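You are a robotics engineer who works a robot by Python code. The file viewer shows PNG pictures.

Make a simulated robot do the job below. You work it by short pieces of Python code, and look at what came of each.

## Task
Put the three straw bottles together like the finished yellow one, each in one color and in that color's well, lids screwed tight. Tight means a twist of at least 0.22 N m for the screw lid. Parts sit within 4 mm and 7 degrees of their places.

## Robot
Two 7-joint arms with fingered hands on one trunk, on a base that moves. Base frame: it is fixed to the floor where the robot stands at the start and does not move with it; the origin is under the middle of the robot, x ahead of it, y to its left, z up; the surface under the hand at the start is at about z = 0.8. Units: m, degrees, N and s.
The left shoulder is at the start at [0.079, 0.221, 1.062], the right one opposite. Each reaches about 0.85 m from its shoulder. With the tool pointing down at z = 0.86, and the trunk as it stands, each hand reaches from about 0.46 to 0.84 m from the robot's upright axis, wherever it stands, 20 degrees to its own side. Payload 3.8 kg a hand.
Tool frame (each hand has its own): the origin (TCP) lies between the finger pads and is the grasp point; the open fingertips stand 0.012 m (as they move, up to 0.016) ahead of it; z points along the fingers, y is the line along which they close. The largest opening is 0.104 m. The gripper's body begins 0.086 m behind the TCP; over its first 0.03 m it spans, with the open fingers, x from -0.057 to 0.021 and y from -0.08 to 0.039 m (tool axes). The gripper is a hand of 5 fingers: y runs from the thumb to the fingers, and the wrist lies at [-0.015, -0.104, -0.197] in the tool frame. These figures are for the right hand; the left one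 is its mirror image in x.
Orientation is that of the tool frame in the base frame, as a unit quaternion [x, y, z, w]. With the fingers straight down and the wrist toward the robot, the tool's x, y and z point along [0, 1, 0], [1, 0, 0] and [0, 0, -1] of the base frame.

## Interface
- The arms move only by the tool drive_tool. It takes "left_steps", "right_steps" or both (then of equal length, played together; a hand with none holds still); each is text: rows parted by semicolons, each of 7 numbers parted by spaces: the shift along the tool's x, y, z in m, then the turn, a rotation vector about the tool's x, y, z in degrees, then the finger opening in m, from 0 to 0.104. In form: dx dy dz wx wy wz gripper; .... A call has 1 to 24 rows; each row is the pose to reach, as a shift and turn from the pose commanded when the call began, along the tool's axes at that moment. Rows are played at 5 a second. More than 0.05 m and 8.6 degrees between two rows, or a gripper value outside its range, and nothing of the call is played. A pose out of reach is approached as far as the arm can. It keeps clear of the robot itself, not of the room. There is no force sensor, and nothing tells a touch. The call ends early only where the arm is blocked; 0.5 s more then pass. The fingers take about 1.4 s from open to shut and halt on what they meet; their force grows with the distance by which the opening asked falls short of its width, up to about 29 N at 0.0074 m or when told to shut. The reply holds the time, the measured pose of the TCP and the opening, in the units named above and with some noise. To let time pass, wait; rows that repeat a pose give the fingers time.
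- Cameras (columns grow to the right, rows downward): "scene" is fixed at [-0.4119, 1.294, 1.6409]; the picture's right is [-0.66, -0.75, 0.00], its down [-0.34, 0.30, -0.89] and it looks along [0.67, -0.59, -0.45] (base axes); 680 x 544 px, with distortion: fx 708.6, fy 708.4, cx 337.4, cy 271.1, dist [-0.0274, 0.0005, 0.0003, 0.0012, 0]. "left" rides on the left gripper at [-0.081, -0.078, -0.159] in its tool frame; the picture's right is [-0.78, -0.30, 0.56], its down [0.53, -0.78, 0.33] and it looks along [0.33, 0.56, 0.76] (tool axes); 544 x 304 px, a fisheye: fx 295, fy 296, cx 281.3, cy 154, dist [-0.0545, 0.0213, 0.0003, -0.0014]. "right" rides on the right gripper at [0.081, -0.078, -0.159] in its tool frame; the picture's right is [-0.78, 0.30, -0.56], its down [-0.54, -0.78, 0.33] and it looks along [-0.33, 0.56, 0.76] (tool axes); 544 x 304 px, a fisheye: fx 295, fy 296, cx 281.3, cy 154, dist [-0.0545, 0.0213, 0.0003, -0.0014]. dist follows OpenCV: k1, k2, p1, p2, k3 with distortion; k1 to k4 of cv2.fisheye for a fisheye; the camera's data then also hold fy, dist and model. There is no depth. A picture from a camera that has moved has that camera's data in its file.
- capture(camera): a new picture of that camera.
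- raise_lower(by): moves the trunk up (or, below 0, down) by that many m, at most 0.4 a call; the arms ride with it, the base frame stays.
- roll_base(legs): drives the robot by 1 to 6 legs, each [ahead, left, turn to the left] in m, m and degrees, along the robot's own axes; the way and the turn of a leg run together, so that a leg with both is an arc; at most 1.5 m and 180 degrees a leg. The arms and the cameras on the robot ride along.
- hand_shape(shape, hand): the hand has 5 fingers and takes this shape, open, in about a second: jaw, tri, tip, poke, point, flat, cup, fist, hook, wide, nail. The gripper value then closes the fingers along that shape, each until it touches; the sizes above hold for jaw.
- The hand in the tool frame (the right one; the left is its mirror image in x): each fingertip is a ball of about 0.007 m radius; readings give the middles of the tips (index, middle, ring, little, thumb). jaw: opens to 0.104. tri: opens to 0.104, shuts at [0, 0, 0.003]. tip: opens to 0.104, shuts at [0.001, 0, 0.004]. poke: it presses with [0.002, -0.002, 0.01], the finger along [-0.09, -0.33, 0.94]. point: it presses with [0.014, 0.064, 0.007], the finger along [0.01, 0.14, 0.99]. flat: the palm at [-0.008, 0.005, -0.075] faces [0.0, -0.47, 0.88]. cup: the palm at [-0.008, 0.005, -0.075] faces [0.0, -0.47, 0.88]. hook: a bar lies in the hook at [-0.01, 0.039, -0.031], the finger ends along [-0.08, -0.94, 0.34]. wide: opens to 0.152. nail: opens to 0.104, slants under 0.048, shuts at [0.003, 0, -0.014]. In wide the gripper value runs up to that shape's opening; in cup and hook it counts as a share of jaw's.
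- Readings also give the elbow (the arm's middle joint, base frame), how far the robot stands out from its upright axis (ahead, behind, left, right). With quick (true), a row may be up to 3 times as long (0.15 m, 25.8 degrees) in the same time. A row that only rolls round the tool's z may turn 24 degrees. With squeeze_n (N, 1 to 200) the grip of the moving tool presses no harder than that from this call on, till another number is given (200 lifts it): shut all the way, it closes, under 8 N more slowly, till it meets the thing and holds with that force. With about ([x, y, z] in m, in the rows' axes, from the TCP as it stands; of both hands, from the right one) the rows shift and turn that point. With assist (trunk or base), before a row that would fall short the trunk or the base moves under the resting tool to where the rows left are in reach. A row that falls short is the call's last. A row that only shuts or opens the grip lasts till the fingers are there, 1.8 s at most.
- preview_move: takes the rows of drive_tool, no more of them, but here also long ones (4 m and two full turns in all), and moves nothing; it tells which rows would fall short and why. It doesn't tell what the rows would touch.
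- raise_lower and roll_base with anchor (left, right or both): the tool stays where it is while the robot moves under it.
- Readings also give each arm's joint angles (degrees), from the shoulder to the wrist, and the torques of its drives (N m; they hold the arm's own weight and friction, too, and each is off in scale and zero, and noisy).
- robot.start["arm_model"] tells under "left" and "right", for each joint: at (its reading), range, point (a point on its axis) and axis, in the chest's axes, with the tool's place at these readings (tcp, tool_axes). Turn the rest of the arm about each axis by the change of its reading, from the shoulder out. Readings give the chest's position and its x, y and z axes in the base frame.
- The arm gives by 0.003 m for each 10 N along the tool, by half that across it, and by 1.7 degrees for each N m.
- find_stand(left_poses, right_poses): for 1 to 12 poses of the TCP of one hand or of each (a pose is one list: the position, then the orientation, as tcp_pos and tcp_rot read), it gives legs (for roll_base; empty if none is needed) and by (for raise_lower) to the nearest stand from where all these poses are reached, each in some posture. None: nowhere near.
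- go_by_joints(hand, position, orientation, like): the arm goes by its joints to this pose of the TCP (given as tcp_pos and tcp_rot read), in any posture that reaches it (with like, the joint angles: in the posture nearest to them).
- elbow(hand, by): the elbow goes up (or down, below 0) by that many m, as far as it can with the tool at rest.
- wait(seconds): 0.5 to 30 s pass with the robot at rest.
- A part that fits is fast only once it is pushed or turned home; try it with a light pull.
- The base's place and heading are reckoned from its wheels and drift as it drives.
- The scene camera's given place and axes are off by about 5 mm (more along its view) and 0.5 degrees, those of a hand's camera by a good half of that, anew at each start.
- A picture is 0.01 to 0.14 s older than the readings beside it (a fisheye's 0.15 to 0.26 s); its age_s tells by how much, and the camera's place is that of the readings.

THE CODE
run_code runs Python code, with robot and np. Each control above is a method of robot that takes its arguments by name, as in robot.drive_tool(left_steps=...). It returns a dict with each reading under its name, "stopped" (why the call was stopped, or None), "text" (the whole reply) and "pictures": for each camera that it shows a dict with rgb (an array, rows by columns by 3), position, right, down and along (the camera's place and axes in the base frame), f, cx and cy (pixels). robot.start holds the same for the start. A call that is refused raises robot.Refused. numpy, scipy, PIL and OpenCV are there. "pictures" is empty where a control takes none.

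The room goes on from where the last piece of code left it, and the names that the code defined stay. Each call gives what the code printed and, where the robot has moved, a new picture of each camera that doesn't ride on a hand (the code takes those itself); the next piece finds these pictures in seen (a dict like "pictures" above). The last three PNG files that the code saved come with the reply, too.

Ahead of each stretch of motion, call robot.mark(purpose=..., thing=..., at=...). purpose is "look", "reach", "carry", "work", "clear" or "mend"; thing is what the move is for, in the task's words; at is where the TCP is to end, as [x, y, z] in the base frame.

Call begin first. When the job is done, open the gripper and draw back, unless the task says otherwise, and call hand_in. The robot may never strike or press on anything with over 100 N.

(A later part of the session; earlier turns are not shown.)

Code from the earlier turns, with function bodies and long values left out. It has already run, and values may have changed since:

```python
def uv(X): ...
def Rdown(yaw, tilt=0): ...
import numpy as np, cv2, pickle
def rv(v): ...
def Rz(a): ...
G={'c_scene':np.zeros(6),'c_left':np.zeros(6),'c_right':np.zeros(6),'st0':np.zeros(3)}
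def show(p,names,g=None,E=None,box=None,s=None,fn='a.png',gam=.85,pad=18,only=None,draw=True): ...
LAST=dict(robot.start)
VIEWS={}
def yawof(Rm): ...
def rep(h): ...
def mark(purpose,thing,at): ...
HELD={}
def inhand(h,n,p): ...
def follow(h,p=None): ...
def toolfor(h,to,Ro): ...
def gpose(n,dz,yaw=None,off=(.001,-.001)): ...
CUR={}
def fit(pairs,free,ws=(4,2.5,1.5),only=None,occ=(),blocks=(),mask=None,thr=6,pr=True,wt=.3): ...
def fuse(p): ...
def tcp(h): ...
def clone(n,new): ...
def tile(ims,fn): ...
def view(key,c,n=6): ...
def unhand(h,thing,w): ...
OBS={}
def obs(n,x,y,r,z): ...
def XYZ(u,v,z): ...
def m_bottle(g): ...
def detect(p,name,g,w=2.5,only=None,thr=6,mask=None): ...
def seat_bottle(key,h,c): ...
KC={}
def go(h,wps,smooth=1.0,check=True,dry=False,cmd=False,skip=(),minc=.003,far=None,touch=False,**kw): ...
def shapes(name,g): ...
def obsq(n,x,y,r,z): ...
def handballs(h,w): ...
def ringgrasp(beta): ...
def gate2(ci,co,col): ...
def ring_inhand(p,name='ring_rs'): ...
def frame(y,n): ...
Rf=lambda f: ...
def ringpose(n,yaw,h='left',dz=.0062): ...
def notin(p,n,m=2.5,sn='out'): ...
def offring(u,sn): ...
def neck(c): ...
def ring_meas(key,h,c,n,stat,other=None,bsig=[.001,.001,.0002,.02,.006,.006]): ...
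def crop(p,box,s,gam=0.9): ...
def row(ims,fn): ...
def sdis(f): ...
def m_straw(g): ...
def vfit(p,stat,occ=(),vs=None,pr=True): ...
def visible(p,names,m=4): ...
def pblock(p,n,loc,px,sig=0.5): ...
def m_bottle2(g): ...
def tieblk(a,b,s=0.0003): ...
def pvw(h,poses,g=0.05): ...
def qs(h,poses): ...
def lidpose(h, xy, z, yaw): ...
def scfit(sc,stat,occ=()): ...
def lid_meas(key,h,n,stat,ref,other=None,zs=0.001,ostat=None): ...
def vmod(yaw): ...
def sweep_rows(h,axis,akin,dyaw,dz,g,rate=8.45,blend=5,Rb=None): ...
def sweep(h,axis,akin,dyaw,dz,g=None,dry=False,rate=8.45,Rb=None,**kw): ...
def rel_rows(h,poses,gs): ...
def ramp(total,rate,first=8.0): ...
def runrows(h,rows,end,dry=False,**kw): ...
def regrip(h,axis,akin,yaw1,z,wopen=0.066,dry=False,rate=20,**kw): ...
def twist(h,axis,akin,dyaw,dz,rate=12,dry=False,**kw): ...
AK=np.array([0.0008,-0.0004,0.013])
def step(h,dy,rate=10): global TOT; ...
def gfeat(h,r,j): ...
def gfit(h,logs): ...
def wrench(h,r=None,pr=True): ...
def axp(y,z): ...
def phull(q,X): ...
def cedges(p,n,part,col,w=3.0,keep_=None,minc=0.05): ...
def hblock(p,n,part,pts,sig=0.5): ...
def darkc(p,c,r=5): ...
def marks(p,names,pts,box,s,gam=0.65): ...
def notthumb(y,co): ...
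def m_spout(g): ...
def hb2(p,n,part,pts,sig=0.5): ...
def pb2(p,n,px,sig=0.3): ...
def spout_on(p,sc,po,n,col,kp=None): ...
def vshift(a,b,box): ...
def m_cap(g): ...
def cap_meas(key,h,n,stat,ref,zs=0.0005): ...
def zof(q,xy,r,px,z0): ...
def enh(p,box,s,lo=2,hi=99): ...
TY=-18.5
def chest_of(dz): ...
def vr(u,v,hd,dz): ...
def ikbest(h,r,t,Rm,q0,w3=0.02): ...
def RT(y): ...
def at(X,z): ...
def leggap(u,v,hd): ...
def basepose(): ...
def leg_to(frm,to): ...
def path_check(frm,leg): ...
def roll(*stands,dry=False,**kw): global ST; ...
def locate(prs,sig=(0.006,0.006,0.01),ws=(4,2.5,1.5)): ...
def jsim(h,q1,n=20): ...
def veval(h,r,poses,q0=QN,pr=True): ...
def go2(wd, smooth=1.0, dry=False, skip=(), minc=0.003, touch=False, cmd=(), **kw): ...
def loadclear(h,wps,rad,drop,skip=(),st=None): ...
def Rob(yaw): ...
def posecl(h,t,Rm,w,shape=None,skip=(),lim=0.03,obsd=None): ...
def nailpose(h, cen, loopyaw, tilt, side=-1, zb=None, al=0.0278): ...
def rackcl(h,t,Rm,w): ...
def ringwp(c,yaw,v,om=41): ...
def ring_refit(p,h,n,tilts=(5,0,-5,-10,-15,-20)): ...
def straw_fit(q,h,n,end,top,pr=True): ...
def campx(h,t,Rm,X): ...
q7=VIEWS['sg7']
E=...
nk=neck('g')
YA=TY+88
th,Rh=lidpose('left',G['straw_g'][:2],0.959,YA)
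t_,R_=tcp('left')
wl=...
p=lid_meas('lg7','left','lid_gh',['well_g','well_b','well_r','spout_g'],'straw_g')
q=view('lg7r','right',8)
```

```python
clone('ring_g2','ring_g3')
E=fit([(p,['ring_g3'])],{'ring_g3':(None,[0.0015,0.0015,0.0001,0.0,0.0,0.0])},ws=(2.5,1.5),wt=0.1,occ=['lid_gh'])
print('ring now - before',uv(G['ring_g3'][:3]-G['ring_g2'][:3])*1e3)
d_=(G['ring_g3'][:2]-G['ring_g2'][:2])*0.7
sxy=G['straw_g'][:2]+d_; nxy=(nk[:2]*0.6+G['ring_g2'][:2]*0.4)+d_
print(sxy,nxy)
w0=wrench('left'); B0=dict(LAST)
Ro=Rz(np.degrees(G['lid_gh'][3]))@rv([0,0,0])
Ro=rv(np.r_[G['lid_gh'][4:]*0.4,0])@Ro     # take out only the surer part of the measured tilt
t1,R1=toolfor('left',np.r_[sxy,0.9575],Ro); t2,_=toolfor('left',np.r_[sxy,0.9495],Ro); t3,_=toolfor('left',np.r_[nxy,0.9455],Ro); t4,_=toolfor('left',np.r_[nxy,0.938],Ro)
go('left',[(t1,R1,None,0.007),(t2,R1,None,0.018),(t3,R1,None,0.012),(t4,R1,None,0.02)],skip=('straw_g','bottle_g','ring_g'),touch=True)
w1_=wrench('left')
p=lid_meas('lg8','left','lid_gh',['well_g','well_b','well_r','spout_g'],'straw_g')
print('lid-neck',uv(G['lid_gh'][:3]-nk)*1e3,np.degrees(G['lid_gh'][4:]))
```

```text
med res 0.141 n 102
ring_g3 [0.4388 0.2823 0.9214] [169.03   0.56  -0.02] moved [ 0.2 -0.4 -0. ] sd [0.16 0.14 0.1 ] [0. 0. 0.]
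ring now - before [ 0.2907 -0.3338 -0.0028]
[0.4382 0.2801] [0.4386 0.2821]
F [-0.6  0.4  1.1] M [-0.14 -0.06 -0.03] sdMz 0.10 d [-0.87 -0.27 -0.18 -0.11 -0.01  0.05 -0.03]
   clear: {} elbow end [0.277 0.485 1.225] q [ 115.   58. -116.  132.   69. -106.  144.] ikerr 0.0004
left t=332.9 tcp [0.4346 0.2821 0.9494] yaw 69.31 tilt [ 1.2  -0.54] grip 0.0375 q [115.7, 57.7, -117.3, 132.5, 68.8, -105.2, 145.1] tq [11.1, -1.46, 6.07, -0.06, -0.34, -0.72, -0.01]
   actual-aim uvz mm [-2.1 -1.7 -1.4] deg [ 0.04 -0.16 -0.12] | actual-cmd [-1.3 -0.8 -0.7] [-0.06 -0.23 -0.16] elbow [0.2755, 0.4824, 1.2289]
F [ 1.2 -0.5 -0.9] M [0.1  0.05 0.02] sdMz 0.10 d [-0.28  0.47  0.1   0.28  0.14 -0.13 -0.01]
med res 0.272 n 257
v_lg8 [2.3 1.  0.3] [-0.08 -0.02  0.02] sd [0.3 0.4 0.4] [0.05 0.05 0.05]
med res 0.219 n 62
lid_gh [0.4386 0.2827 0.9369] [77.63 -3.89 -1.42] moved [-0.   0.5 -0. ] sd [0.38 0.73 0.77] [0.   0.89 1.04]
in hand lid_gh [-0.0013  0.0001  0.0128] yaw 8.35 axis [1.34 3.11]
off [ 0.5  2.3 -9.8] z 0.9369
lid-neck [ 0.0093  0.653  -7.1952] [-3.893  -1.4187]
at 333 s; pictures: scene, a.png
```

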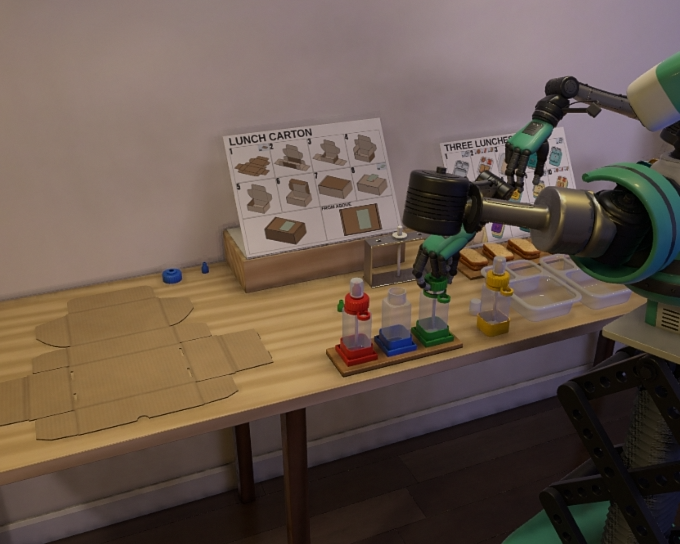

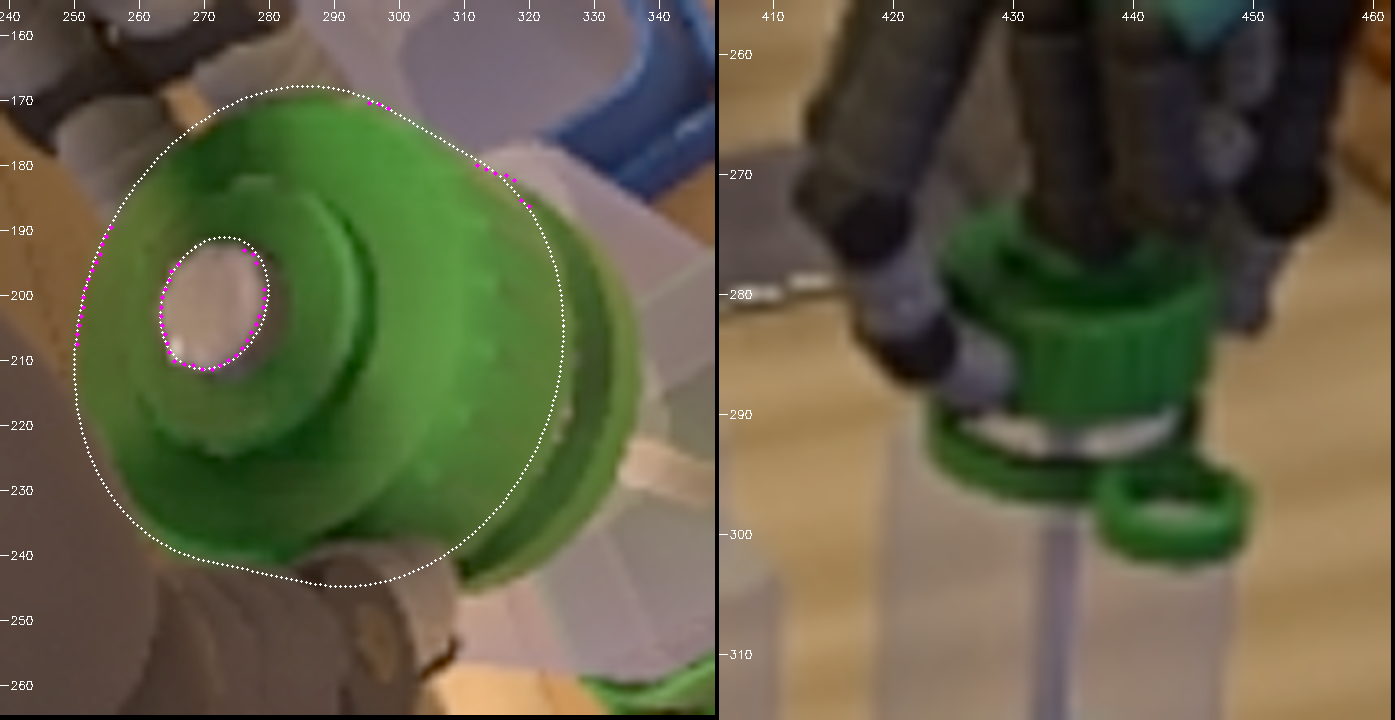

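```python
HELD['left']=('lid_gh',np.array([-0.0015,-0.0004,0.0128]),Rdown(69.4).T@Rz(77.7))
CUR.pop('left',None); t_,R_=tcp('left'); KC['left']=(t_,R_); print(t_,yawof(R_))
AXG=np.array([0.4378,0.2811]); AK1=np.array([-0.0031,-0.0003,0.013])
mark('work','screw the green lid',at(nk,0.943))
Rm=Rdown(yawof(R_)); tp=np.r_[AXG,t_[2]-0.0042]-Rm@np.r_[AK1[:2],0]
go('left',[(tp,Rm,None,0.012)],skip=('straw_g','bottle_g','ring_g'),touch=True)
wrench('left')
print(KC['left'][0],yawof(KC['left'][1]))
twist('left',AXG,AK1,-192,-0.0016,dry=True)
```

```text
[0.4346 0.2821 0.9494] 69.31356380074268
   clear: {'bottle_b_neck': (29, 'finger', 4)} elbow end [0.281 0.481 1.228] q [ 115.   57. -117.  131.   69. -105.  145.] ikerr 0.0000
left t=334.2 tcp [0.4348 0.2829 0.9469] yaw 69.39 tilt [0.41 0.24] grip 0.0375 q [115.3, 57.0, -117.4, 131.7, 69.0, -105.6, 144.8] tq [8.41, -1.95, 4.58, -0.44, 0.07, -0.43, -0.07]
   actual-aim uvz mm [-0.3  0.4  1.8] deg [ 0.36 -0.31  0.08] | actual-cmd [-0.3  0.4  1.8] [ 0.36 -0.31  0.08] elbow [0.2783, 0.4824, 1.2323]
F [-0.2  0.5  5. ] M [-0.21 -0.23 -0.19] sdMz 0.10 d [-3.09 -0.08 -1.39 -0.11  0.54  0.18 -0.07]
[0.435  0.2825 0.9452] 69.3135638007427
17 every row is in reach
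at 334 s; pictures: scene
```

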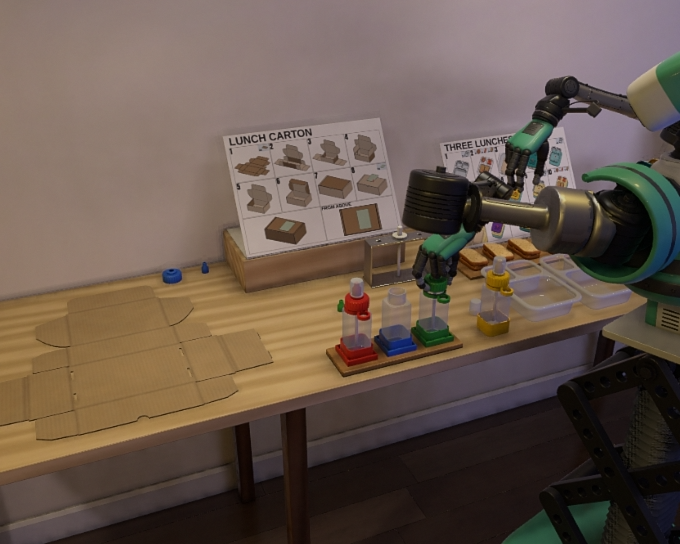

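```python
r=twist('left',AXG,AK1,-192,-0.0016)
TOTG=192
wrench('left')
p=view('lg9','left'); follow('left',p)
vfit(p,visible(p,['well_g','well_b','cap_2','straw_2','spout_g']),occ=['lid_gh']); follow('left',p)
sc=view('slg9','scene')
a=show(p,['lid_gh'],box=(225,150,345,265),s=6.5,fn='a.png',gam=0.7); b=show(sc,[],box=(405,255,465,320),s=11,fn='a.png'); tile([a,b],'a.png')
```

```text
left t=338.0 tcp [0.4397 0.2797 0.9452] yaw -122.49 tilt [-0.4  -0.14] grip 0.0369 q [110.8, 68.4, -114.8, 102.2, 131.2, -79.1, -94.7] tq [9.09, -1.39, 5.4, -0.73, -0.1, -0.11, -0.08]
   actual-cmd mm [-0.6  0.5  1.6] deg [-0.14  0.4   0.2 ] stopped None tips [[-0.009, 0.0253, 0.0038], [0.0094, 0.0242, 0.0048], [0.025, -0.0034, -0.0656], [0.0367, -0.0054, -0.07], [-0.0004, -0.0288, 0.0031]]
F [-0.1 -1.7  4.7] M [ 0.1  -0.02  0.03] sdMz 0.10 d [-2.68  0.72 -1.5  -0.4  -0.71 -0.08 -0.08]
med res 0.504 n 63
v_lg9 [ 0.1 -0.1  0. ] [ 0.    0.02 -0.  ] sd [0.3 0.3 0.4] [0.05 0.05 0.06]
at 338 s; pictures: scene, a.png
```

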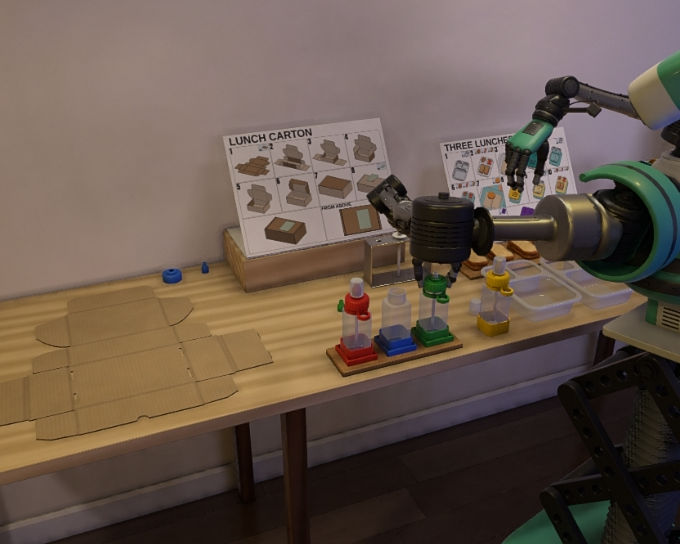

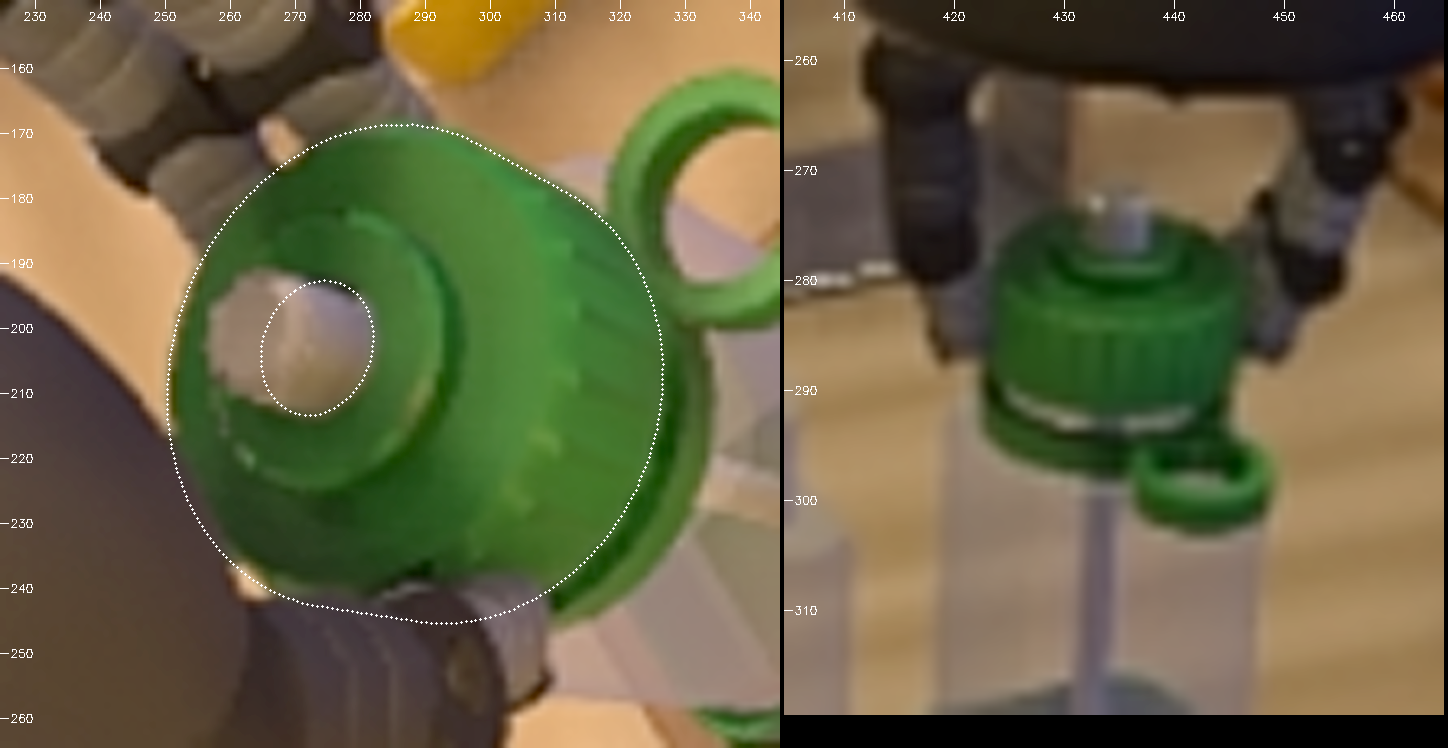

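```python
AXG=np.array([0.4378,0.2812])
for k in range(2):
    zl=tcp('left')[0][2]
    regrip('left',AXG,AK,YA,zl+0.0002)
    wrench('left')
    twist('left',AXG,AK,-190,-0.0016-0.0008); TOTG+=190
    wrench('left'); print('total',TOTG)
    if abs(yawof(tcp('left')[1])-yawof(KC['left'][1]))>0.8: print('lagging'); break
p=view('lg10','left'); sc=view('slg10','scene')
a=show(p,[],box=(225,150,365,265),s=6,fn='a.png',gam=0.7); b=show(sc,[],box=(405,255,465,320),s=11,fn='a.png'); tile([a,b],'a.png')
```

```text
left t=343.7 tcp [0.4405 0.2812 0.9459] yaw 69.46 tilt [0.2  0.05] grip 0.0405 q [106.4, 57.5, -110.2, 129.9, 65.6, -108.1, 143.1] tq [11.15, -0.44, 6.05, -0.11, -0.44, -0.73, -0.02]
   actual-cmd mm [ 1.8 -0.1  0.4] deg [ 0.05 -0.2  -0.04] stopped None tips [[-0.009, 0.0253, 0.0038], [0.0078, 0.0264, 0.0033], [0.0251, -0.0067, -0.0612], [0.036, -0.0078, -0.0665], [-0.0004, -0.0288, 0.0031]]
F [ 0.2 -1.4 -0.1] M [ 0.18 -0.03  0.04] sdMz 0.10 d [-0.51  0.82 -0.09 -0.14  0.03 -0.13 -0.02]
left t=347.6 tcp [0.4366 0.2823 0.9447] yaw -120.40 tilt [-0.22 -0.22] grip 0.0392 q [105.3, 70.0, -110.4, 102.7, 129.1, -78.0, -93.2] tq [11.45, -1.94, 6.91, -0.22, 0.26, 0.06, -0.01]
   actual-cmd mm [-0.3  1.1  1.7] deg [-0.22  0.22  0.1 ] stopped None tips [[-0.009, 0.0253, 0.0038], [0.0078, 0.0264, 0.0033], [0.0256, -0.0048, -0.0661], [0.0373, -0.0047, -0.0712], [-0.0009, -0.0291, 0.0029]]
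F [-0.9  0.2  0.5] M [-0.27  0.    0.07] sdMz 0.10 d [-0.07 -0.35 -0.01 -0.13 -0.35  0.06 -0.01]
total 382
left t=352.9 tcp [0.4394 0.2825 0.9458] yaw 69.52 tilt [0.01 0.12] grip 0.0408 q [100.9, 58.0, -105.8, 129.4, 63.2, -109.8, 142.3] tq [10.72, -0.78, 6.09, 0.3, -0.48, -0.63, 0.02]
   actual-cmd mm [0.7 1.2 0.9] deg [ 0.12 -0.01  0.02] stopped None tips [[-0.0086, 0.0254, 0.0042], [0.0074, 0.0258, 0.0036], [0.0248, -0.0075, -0.0583], [0.0356, -0.0078, -0.0637], [0.0004, -0.0305, 0.0024]]
F [ 0.2 -0.1  0.6] M [-0.06  0.07 -0.01] sdMz 0.10 d [-0.91  0.09 -0.1   0.03 -0.   -0.04  0.02]
left t=356.7 tcp [0.4369 0.2807 0.9447] yaw -120.54 tilt [-0.17 -0.19] grip 0.0378 q [104.3, 69.9, -109.4, 102.7, 128.7, -78.0, -93.2] tq [9.74, -1.21, 6.06, -0.58, 0.21, -0.27, -0.06]
   actual-cmd mm [ 0.  -0.6  2.2] deg [-0.19  0.17 -0.04] stopped None tips [[-0.0095, 0.0246, 0.0042], [0.0092, 0.0249, 0.0031], [0.0256, -0.0042, -0.0657], [0.0372, -0.0056, -0.0706], [0.0009, -0.0291, 0.0032]]
F [-0.5 -1.6  2.4] M [ 0.09 -0.21  0.14] sdMz 0.10 d [-1.79  0.27 -0.87 -0.52 -0.4  -0.27 -0.06]
total 572
at 357 s; pictures: scene, a.png
```

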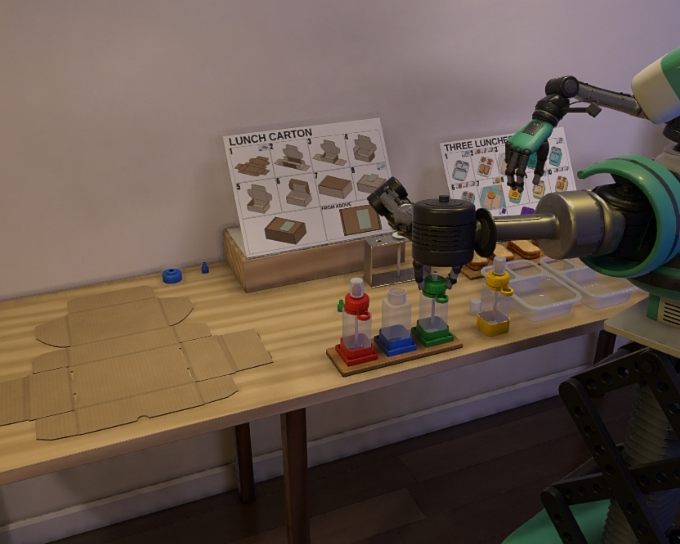

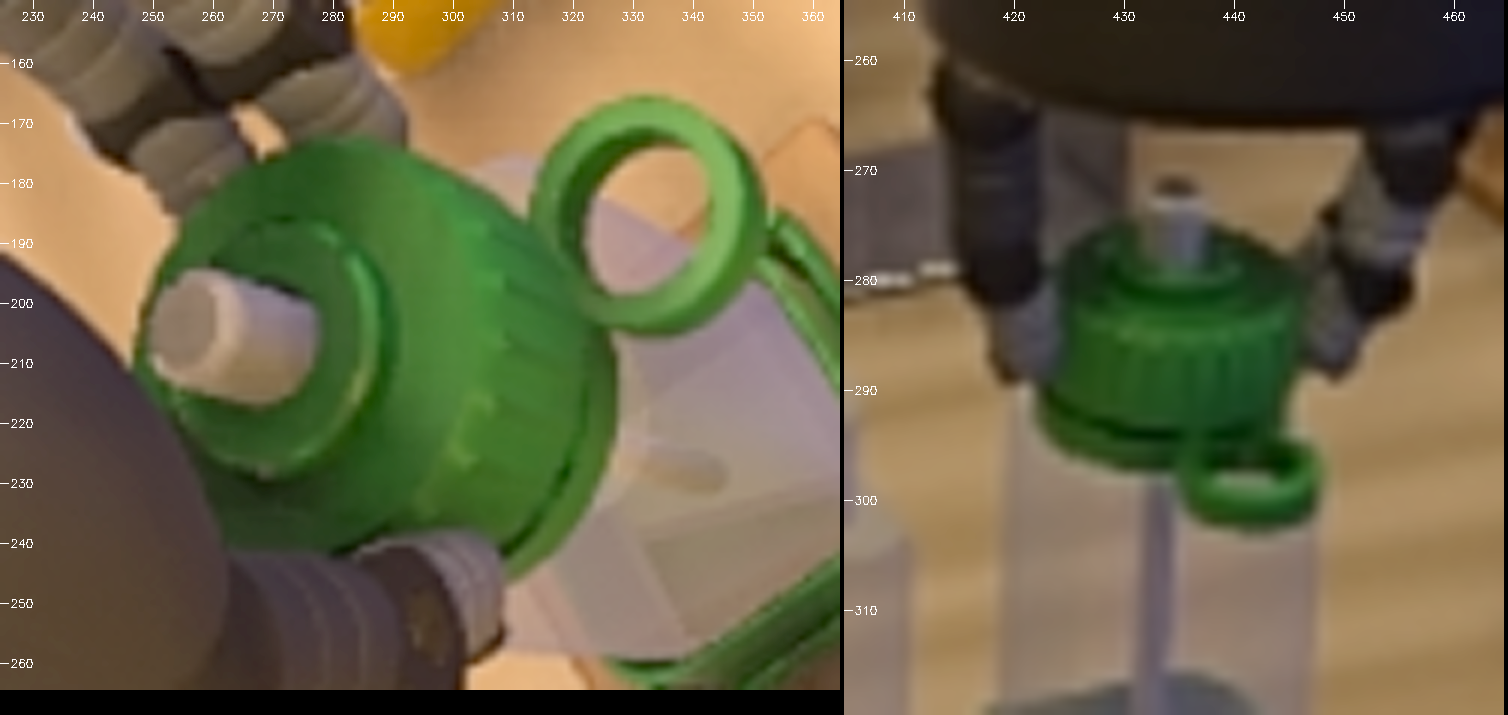

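```python
regrip('left',AXG,AK,YA,0.9432)
wrench('left')
twist('left',AXG,AK,-186,-0.002); TOTG+=186
for i in range(1): wrench('left')
print('total',TOTG,'lag',yawof(tcp('left')[1])-yawof(KC['left'][1]))
p=view('lg11','left'); sc=view('slg11','scene'); wrench('left')
a=show(p,[],box=(225,150,365,265),s=6,fn='a.png',gam=0.7); b=show(sc,[],box=(405,255,465,320),s=11,fn='a.png'); tile([a,b],'a.png')
```

```text
left t=362.4 tcp [0.4386 0.2806 0.9439] yaw 69.60 tilt [0.04 0.12] grip 0.0391 q [102.7, 57.8, -107.4, 129.6, 64.0, -109.2, 142.8] tq [11.06, -1.13, 6.29, 0.18, -0.45, -0.68, -0.02]
   actual-cmd mm [-0.1 -0.7  0.7] deg [ 0.12 -0.04  0.1 ] stopped None tips [[-0.0095, 0.0246, 0.0042], [0.0089, 0.0252, 0.004], [0.0248, -0.0077, -0.0611], [0.0359, -0.0083, -0.0666], [0.0, -0.0312, 0.0032]]
F [ 0.   0.3 -0.3] M [-0.09 -0.05 -0.04] sdMz 0.10 d [-0.58 -0.13  0.12 -0.02  0.02 -0.08 -0.02]
left t=366.8 tcp [0.4369 0.2813 0.942 ] yaw -115.65 tilt [-0.17  0.06] grip 0.0359 q [106.2, 71.4, -111.8, 104.1, 128.6, -74.9, -89.6] tq [9.77, -2.22, 6.62, -0.57, -0.04, 0.0, -0.46]
   actual-cmd mm [0.  0.1 0.8] deg [0.06 0.17 0.85] stopped None tips [[-0.0077, 0.023, 0.0043], [0.0094, 0.0245, 0.0042], [0.0253, -0.0041, -0.0652], [0.0373, -0.0062, -0.0696], [-0.0053, -0.0282, 0.0038]]
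F [-2.6 -0.8  2.6] M [ 0.01 -0.2   0.56] sdMz 0.10 d [-1.5  -0.49 -0.32 -0.51 -0.64 -0.04 -0.46]
total 758 lag 0.849222206179391
F [-2.6 -0.8  2.6] M [ 0.01 -0.2   0.56] sdMz 0.10 d [-1.5  -0.49 -0.32 -0.51 -0.64 -0.04 -0.46]
at 367 s; pictures: scene, a.png
```

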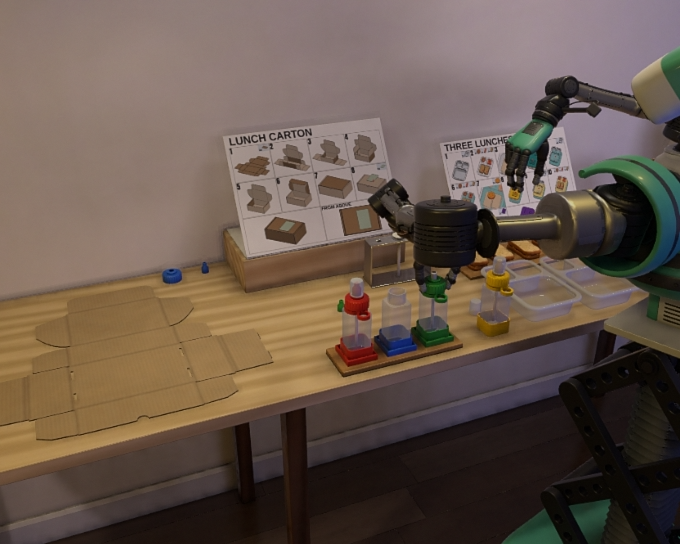

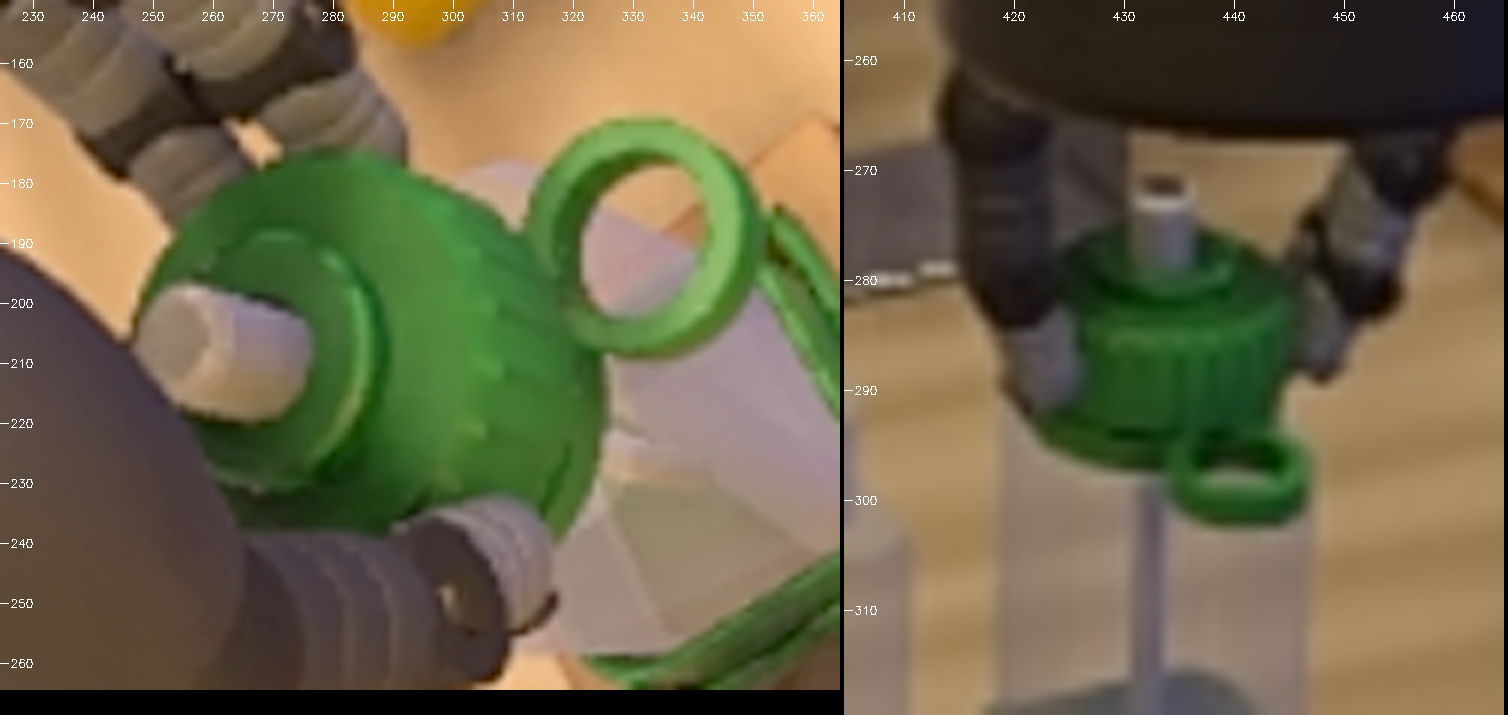

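```python
unhand('left','green lid',0.064); HELD.pop('left',None); KC.pop('left',None); rep('left')
p=view('lg12','left'); p.pop('hm',None); sc=view('slg12','scene')
print(visible(p,['well_g','well_b','cap_2','straw_2','spout_g']))
clone('lid_gh','lid_g2'); G['lid_g2'][:]=[0.4386,0.282,0.930,0,0,0]
G['ring_g2'][3]=np.radians(163); G['straw_g'][:3]=[0.4386,0.282,0.9465]
vfit(p,['well_g','cap_2'],occ=['lid_g2','ring_g2','bottle_g'],vs=(0,[0.001]*3+[0.001]*3))
E=fit([(p,['ring_g2','lid_g2'])],{'ring_g2':(None,[0.001,0.001,0.0003,0.1,0.005,0.005]),'lid_g2':(None,[0.001,0.001,0.0006,0,0.005,0.005])},ws=(4,2.5,1.5),wt=0.1,only={'lid':['body','out'],'ring':None} if False else None)
a=show(p,['ring_g2','lid_g2'],E=E,box=(225,150,365,265),s=6,fn='a.png',gam=0.7); b=show(sc,['ring_g2','lid_g2'],box=(405,255,465,320),s=11,fn='a.png'); tile([a,b],'a.png')
show(p,['well_g','cap_2','bottle_g','boot_g2'],box=(0,0,544,304),s=2.4,fn='b.png')
```

```text
left t=368.5 tcp [0.4377 0.2824 0.9404] yaw -116.34 tilt [-0.12  0.18] grip 0.0656 q [106.0, 71.1, -111.8, 103.7, 128.5, -75.2, -90.3] tq [11.15, -1.72, 7.07, -0.12, 0.68, 0.0, 0.0]
['well_g', 'cap_2', 'straw_2']
med res 0.188 n 119
v_lg12 [-0.4  1.1 -0.4] [ 0.01 -0.02  0.  ] sd [0.4 0.6 0.8] [0.05 0.05 0.06]
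med res 0.252 n 240
ring_g2 [0.4399 0.2814 0.9214] [160.3    0.52   0.01] moved [ 1.4 -1.3  0. ] sd [0.15 0.21 0.29] [0.4  0.28 0.28]
lid_g2 [0.4384 0.281  0.9301] [ 0.    0.02 -0.01] moved [-0.2 -1.   0.1] sd [0.18 0.42 0.48] [0.   0.27 0.27]
at 369 s; pictures: scene, a.png, b.png
```

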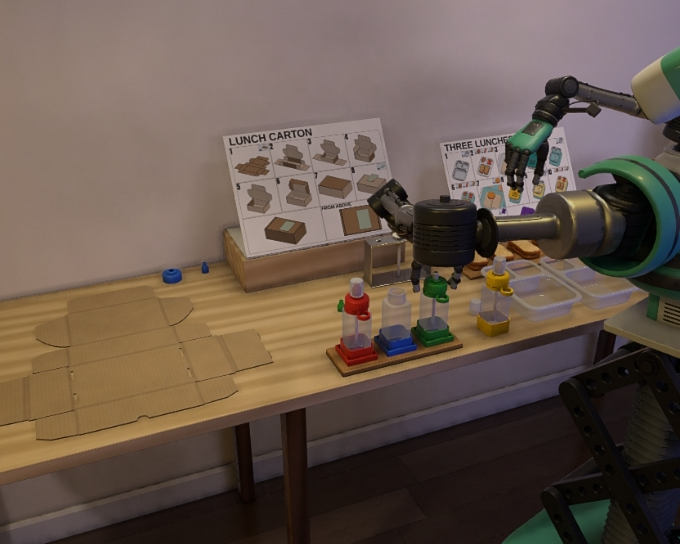

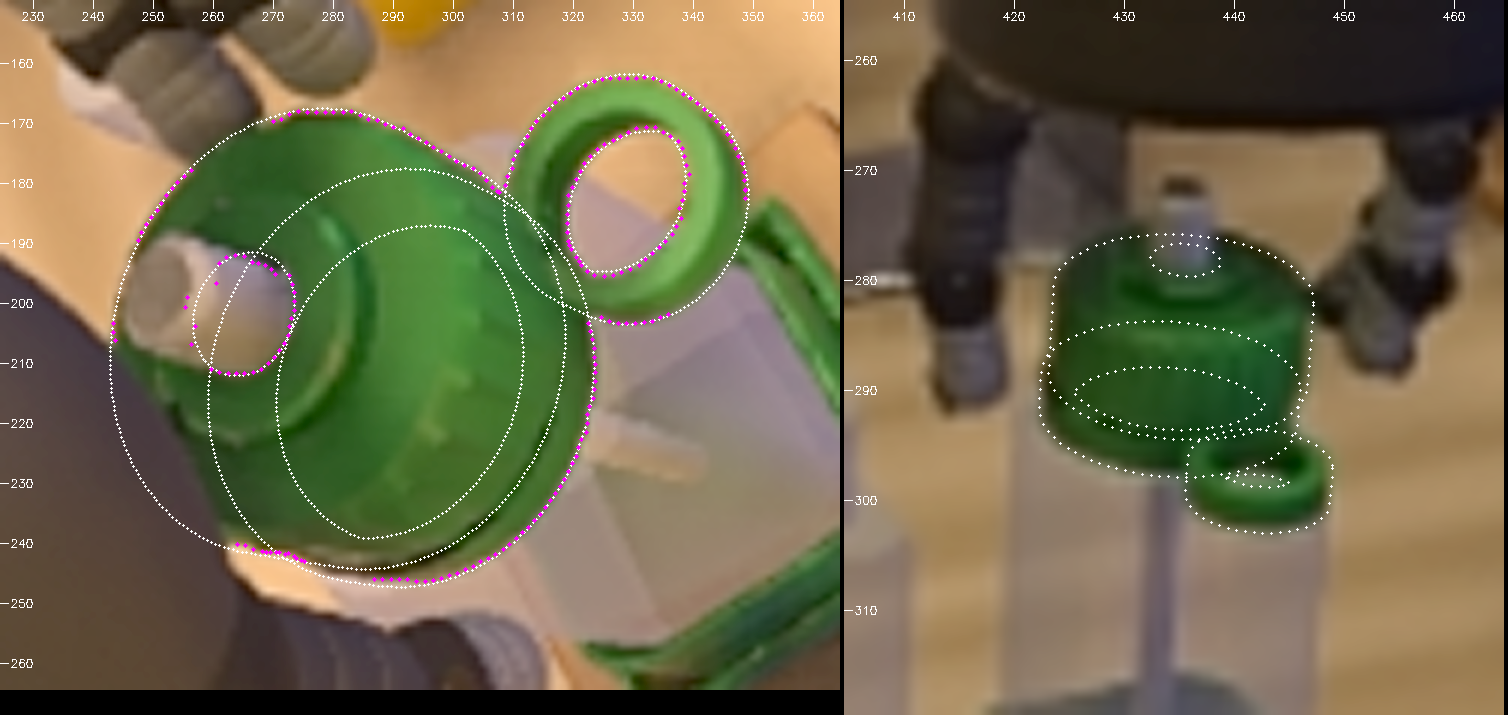

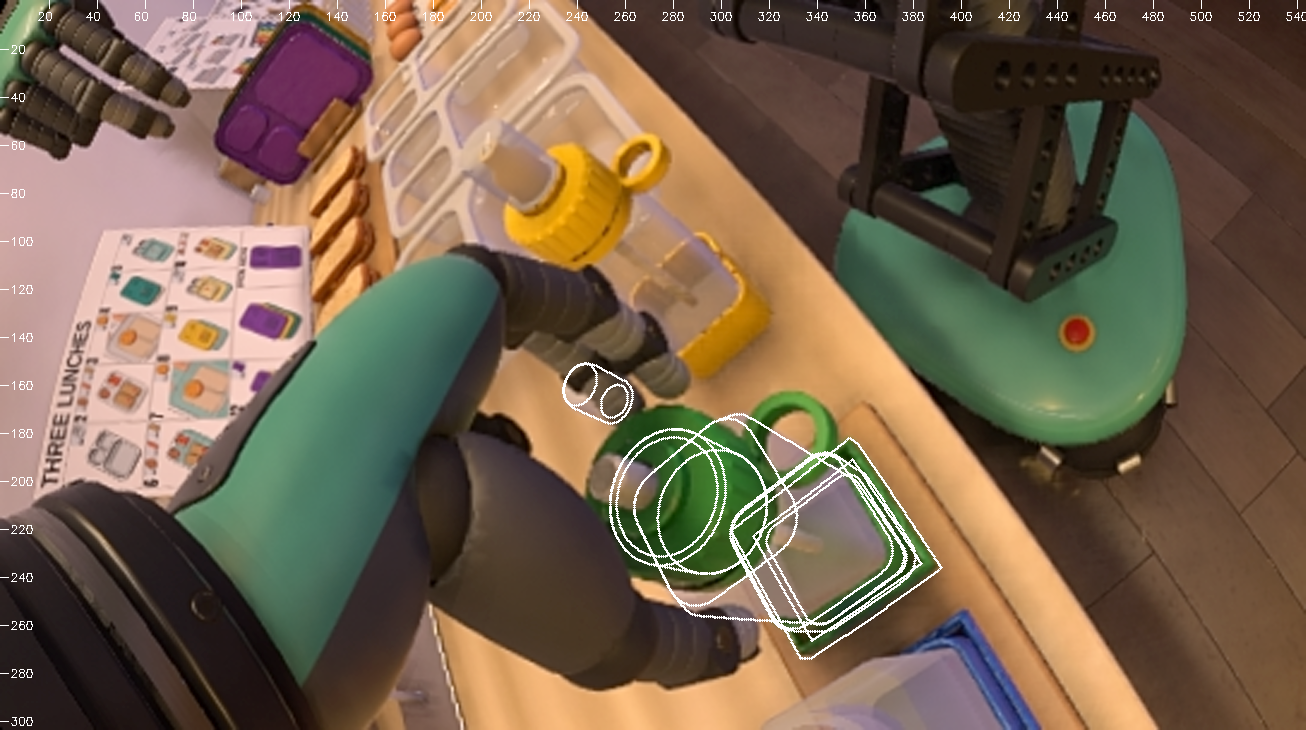

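```python
axg=np.array([0.4386,0.2816])
obs('bottle_g_lid',*axg,0.025,0.955); obs('ring_g_loop',*(axg+0.035*np.array([np.cos(np.radians(160)),np.sin(np.radians(160))])),0.014,0.929); obs('straw_g',*axg,0.006,0.969)
ts,Rs_=gpose('spout_g',0.0133,yaw=TY-35,off=(0.0004,-0.0015))
p0,R0_=tcp('left')
wl=[(p0+[0,0,0.05],None,None,0.14),(XYZ(0.42,0.45,0.995),RT(-75),0.05,0.2),(ts+[0,0,0.09]+XYZ(-0.015,-0.008,0),RT(-45),0.038,0.2),(ts+[0,0,0.032],Rs_,0.034,0.13)]
if go('left',wl+[(ts,Rs_,0.03,0.05)],dry=True,skip=('bottle_g','ring_g','straw_g','spout_g')):
    mark('reach','green spout',ts)
    go('left',wl,skip=('bottle_g','ring_g','straw_g','spout_g'))
    p=view('sp1','left'); p.pop('hm',None)
    E=fit([(p,['spout_g'])],{p['vk']:(0,[0.002,0.002,0.0005,0.001,0.001,0.001])},ws=(4,2.5,1.5),wt=0.1); inhand('left','spout_g',p); HELD.pop('left')
    show(p,['spout_g'],E=E,pad=35)
for f_ in (darkc,cedges,hb2,pb2,spout_on,cap_meas): print(f_.__name__,sdis(f_)[:1500],'\n')
```

```text
clear: {'bottle_b': (26, 'thumb', 0), 'bottle_b_neck': (19, 'thumb', 0)} elbow end [0.326 0.426 1.145] q [  86.   43. -112.   47.  144.  -45.  -71.] ikerr 0.0002
17 rows: every row is in reach
   clear: {'bottle_b': (26, 'thumb', 0), 'bottle_b_neck': (19, 'thumb', 0)} elbow end [0.321 0.438 1.163] q [  90.   46. -112.   52.  140.  -46.  -66.] ikerr 0.0000
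left t=371.6 tcp [0.6731 0.3368 0.8473] yaw -53.66 tilt [ 0.27 -0.16] grip 0.0352 q [88.6, 45.9, -108.8, 52.5, 137.3, -46.4, -65.5] tq [16.72, 1.09, 5.9, -0.92, 0.46, 0.41, -0.04]
   actual-aim uvz mm [ 2.1 -0.3  1.7] deg [-0.06 -0.31 -0.16] | actual-cmd [ 2.1 -0.3  1.7] [-0.06 -0.31 -0.16] elbow [0.3174, 0.4373, 1.1574]
med res 0.295 n 81
v_sp1 [ 0.5  1.1 -0.1] [ 0.  0. -0.] sd [0.4 0.3 0.5] [0.06 0.06 0.06]
in hand spout_g [-0.0017 -0.003   0.0469] yaw 53.65 axis [0.13 0.29]
darkc gaussian_filter p #'rgb' [] .astype|self float call1 .sum|self #-1 call1 #0.5 call2 ->g np .array|self c float call2 ->c range #4 call1 GET_ITER: EXTENDED_ARG:1 FOR_ITER:to L2 ->it np .mgrid int c #1 [] call1 #8 op- int c #1 [] call1 #9 op+ BUILD_SLICE:2 int c #0 [] call1 #8 op- int c #0 [] call1 #9 op+ BUILD_SLICE:2 BUILD_TUPLE:2 [] UNPACK_SEQUENCE:2 STORE_FAST_STORE_FAST:yy, xx np .hypot|self LOAD_FAST_LOAD_FAST:xx, c #0 [] op- LOAD_FAST_LOAD_FAST:yy, c #1 [] op- call2 r COMPARE_OP:< STORE_FAST_LOAD_FAST:m, g LOAD_FAST_LOAD_FAST:yy, xx BUILD_TUPLE:2 [] ->v LOAD_FAST_LOAD_FAST:v, m [] .min|self call0 np .percentile|self LOAD_FAST_LOAD_FAST:v, m [] #75 call2 op+ #2 op/ ->thr np .clip|self LOAD_FAST_LOAD_FAST:thr, v op- #0 #None call3 m op* ->wv np .array|self LOAD_FAST_LOAD_FAST:wv, xx op* .sum|self call0 LOAD_FAST_LOAD_FAST:wv, yy op* .sum|self call0 BUILD_LIST:2 call1 wv .sum|self call0 op/ ->c EXTENDED_ARG:1 JUMP_BACKWARD:to L1 END_FOR: POP_TOP: c RETURN_VALUE: 

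cedges MAKE_CELL:x cor p call1 ->q shapes n G call2 ->sh phull LOAD_FAST_LOAD_FAST:q, sh part [] #0 [] #0 [] call2 UNPACK_SEQUENCE:2 STORE_FAST_STORE_FAST:V, eq sh .items|self call0 GET_ITER: LOAD_FAST_AND_CLEAR:k LOAD_FAST_AND_CLEAR:v SWAP:3 BUILD_LIST:0 SWAP:2 GET_ITER: FOR_ITER:to L7 UNPACK_SEQUENCE:2 STORE_FAST_STORE_FAST:k, v LOAD_FAST_LOAD_FAST:k, part COMPARE_OP:bool(!=) POP_JUMP_IF_TRUE:to L4 JUMP_BACKWARD:to L2 v #1 [] TO_BOOL: POP_JUMP_IF_TRUE:to L6 JUMP_BACKWARD:to L2 phull LOAD_FAST_LOAD_FAST:q, v #0 [] #0 [] call2 #1 [] LIST_APPEND:2 JUMP_BACKWARD:to L2 END_FOR: POP_TOP: ->others ->k ->v p #'rgb' [] .astype|self float call1 ->img BUILD_LIST:0 ->out np .roll|self V #-1 #0 call3 V op- ->seg np .linalg .norm|self seg #1 #('axis',) CALL_KW:2 ->Ls np .r_ #0 np .cumsum|self Ls call1 BUILD_TUPLE:2 [] ->cum np .arange|self #0 cum #-1 [] #1.0 call3 GET_ITER: EXTENDED_ARG:1 FOR_ITER:to L19 ->s_ np .searchsorted|self cum s_ #'right' #('side',) CALL_KW:3 #1 op- ->i V i [] seg i [] s_ cum i [] op- op* Ls i [] op/ op+ STORE_DEREF:x np .array|self seg i #1 BUILD_TUPLE:2 [] seg i #0 BUILD_TUPLE:2 [] UNARY_NEGATIVE: BUILD_LIST:2 call1 Ls i [] op/ ->nv any x BUILD_TUPLE:1 #<code object <genexpr> at 0x7f5a71eefc30, file "code134", line 10> MAKE_FUNCTION: SET_FUNCTION_ATTRIBUTE:closure others GET_ITER: call0 call1 TO_BOOL: POP_JUMP_IF_FALSE:to L10 JUMP_BACKWARD:to L9 L10::np .arange|self w UNARY_NEGATIVE: #1.5 op- w #1.51 op+ #0.25 call3 ->ts x ts #None #None BUILD_SLICE:2 #None BUILD_TUPL 

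hb2 hblock LOAD_FAST_LOAD_FAST:p, n LOAD_FAST_LOAD_FAST:part, pts sig call5 UNPACK_SEQUENCE:3 STORE_FAST_STORE_FAST:f, k STORE_FAST_LOAD_FAST:w, f n #'d_' n .split|self #'_' call1 #0 [] op+ BUILD_LIST:2 #0 BUILD_TUPLE:3 RETURN_VALUE: 

pb2 MAKE_CELL:p MAKE_CELL:n MAKE_CELL:px MAKE_CELL:sig n p px sig BUILD_TUPLE:4 #<code object f at 0x7f5a71f6aa70, file "code136", line 8> MAKE_FUNCTION: SET_FUNCTION_ATTRIBUTE:closure ->f f n #'d_spout' BUILD_LIST:2 #0 BUILD_TUPLE:3 RETURN_VALUE: COPY_FREE_VARS:4 opose g n [] call1 UNPACK_SEQUENCE:2 STORE_FAST_STORE_FAST:Ro, to pj cor p g call2 LOAD_FAST_LOAD_FAST:to, Ro np .array|self #0 #0 g #'d_spout' [] #3 [] BUILD_LIST:3 call1 op@ op+ #None [] call2 #0 [] np .array|self px call1 op- sig op/ RETURN_VALUE: 

spout_on opose G n [] call1 UNPACK_SEQUENCE:2 STORE_FAST_STORE_FAST:Ro, to darkc p pj cor p call1 LOAD_FAST_LOAD_FAST:to, Ro np .array|self #0 #0 G #'d_spout' [] #3 [] BUILD_LIST:3 call1 op@ op+ #None [] call2 #0 [] #5 #('r',) CALL_KW:3 ->c range #2 call1 GET_ITER: FOR_ITER:to L8 ->it cedges LOAD_FAST_LOAD_FAST:p, n #'tip' col #2.5 #('w',) CALL_KW:5 ->a2 cedges LOAD_FAST_LOAD_FAST:sc, n #'tip' col #1.5 #('w',) CALL_KW:5 ->a3 pb2 LOAD_FAST_LOAD_FAST:p, n c call3 BUILD_LIST:1 len a2 call1 TO_BOOL: POP_JUMP_IF_FALSE:to L2 hb2 LOAD_FAST_LOAD_FAST:p, n #'tip' a2 #0.4 call5 BUILD_LIST:1 JUMP_FORWARD:to L3 BUILD_LIST:0 op+ len a3 call1 TO_BOOL: POP_JUMP_IF_FALSE:to L4 hb2 LOAD_FAST_LOAD_FAST:sc, n #'tip' a3 #0.5 call5 BUILD_LIST:1 JUMP_FORWARD:to L5 BUILD_LIST:0 op+ ->bl solve2 LOAD_FAST_LOAD_FAST:bl, n np .r_ col #'r' COMPARE_OP:bool(==) POP_JUMP_IF_FALSE:to L6 G #'lid_r2' [] #None #2 BINARY_SLICE: JUMP_FORWARD:to L7 G #'lid_%s2' col op% [] #None #2 BINARY_SLICE: G n [] #2 #4 BINARY_SLICE: #0 #0 BUILD_TUPLE:4 [] BUILD_LIST:0 #(0.0004, 0.0004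, 0.004, 0, 0.012, 0.012) LIST_EXTEND:1 BUILD_TUPLE:2 BUILD_MAP:1 call2 UNPACK_SEQUENCE:2 STORE_FAST_STORE_FAST:g, SD G .update|self g call1 POP_TOP: JUMP_BACKWARD:to L1 END_FOR: POP_TOP: print n G n [] #None #3 BINARY_SLICE: np .degrees|self G n [] #4 #None BINARY_SLICE: call1 #'sd z' LOAD_FAST_CHECK:SD n [] #2 [] call5 POP_TOP: c RETURN_VALUE: 

cap_meas view LOAD_FAST_LOAD_FAST:key, h call2 ->p view #'s' key op+ #'scene' call2 STORE_FAST_LOAD_FAST:sc, p .pop|self #'hm' #None call2 POP_TOP: follow LOAD_FAST_LOAD_FAST:h, p call2 POP_TOP: vfit LOAD_FAST_LOAD_FAST:p, stat n BUILD_LIST:1 #0 BUILD_LIST:0 #(0.0008, 0.0008, 0.0005, 0.001, 0.001, 0.001) LIST_EXTEND:1 BUILD_TUPLE:2 #('occ', 'vs') CALL_KW:4 POP_TOP: follow LOAD_FAST_LOAD_FAST:h, p call2 POP_TOP: fit LOAD_FAST_LOAD_FAST:p, n BUILD_LIST:1 BUILD_TUPLE:2 BUILD_LIST:1 n #None #0.002 #0.002 zs #0 #0.03 #0.03 BUILD_LIST:6 BUILD_TUPLE:2 BUILD_MAP:1 #(3, 2, 1.2) #0.1 #3 #'cap' #'out' #'bore' BUILD_LIST:2 BUILD_MAP:1 #('ws', 'wt', 'thr', 'only') CALL_KW:6 ->E inhand LOAD_FAST_LOAD_FAST:h, n p call3 POP_TOP: print #'off' G n [] #None #3 BINARY_SLICE: G ref [] #None #3 BINARY_SLICE: op- #1000 op* .round|self #1 call1 call2 POP_TOP: pj cor sc call1 G n [] #None #None #3 BUILD_SLICE:2 BUILD_TUPLE:2 [] call2 #0 [] .round|self call0 .astype|self int call1 ->cs show LOAD_FAST_LOAD_FAST:p, n ref BUILD_LIST:2 E #(245, 170, 345, 255) #7 #'a.png' #0.7 #('E', 'box', 's', 'fn', 'gam') CALL_KW:7 ->a show p BUILD_LIST:0 #(245, 170, 345, 255) #7 #'a.png' #False #0.7 #('box', 's', 'fn', 'draw', 'gam') CALL_KW:7 ->b show LOAD_FAST_LOAD_FAST:sc, n BUILD_LIST:1 cs #0 [] #18 op- cs #1 [] #28 op- cs #0 [] #18 op+ cs #1 [] #22 op+ BUILD_TUPLE:4 #12 #'a.png' #('box', 's', 'fn') CALL_KW:5 ->c tile LOAD_FAST_LOAD_FAST:a, b c BUILD_LIST:3 #'a.png'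 call2 POP_TOP: p RETURN_VALUE:
at 372 s; pictures: scene, a.png
```

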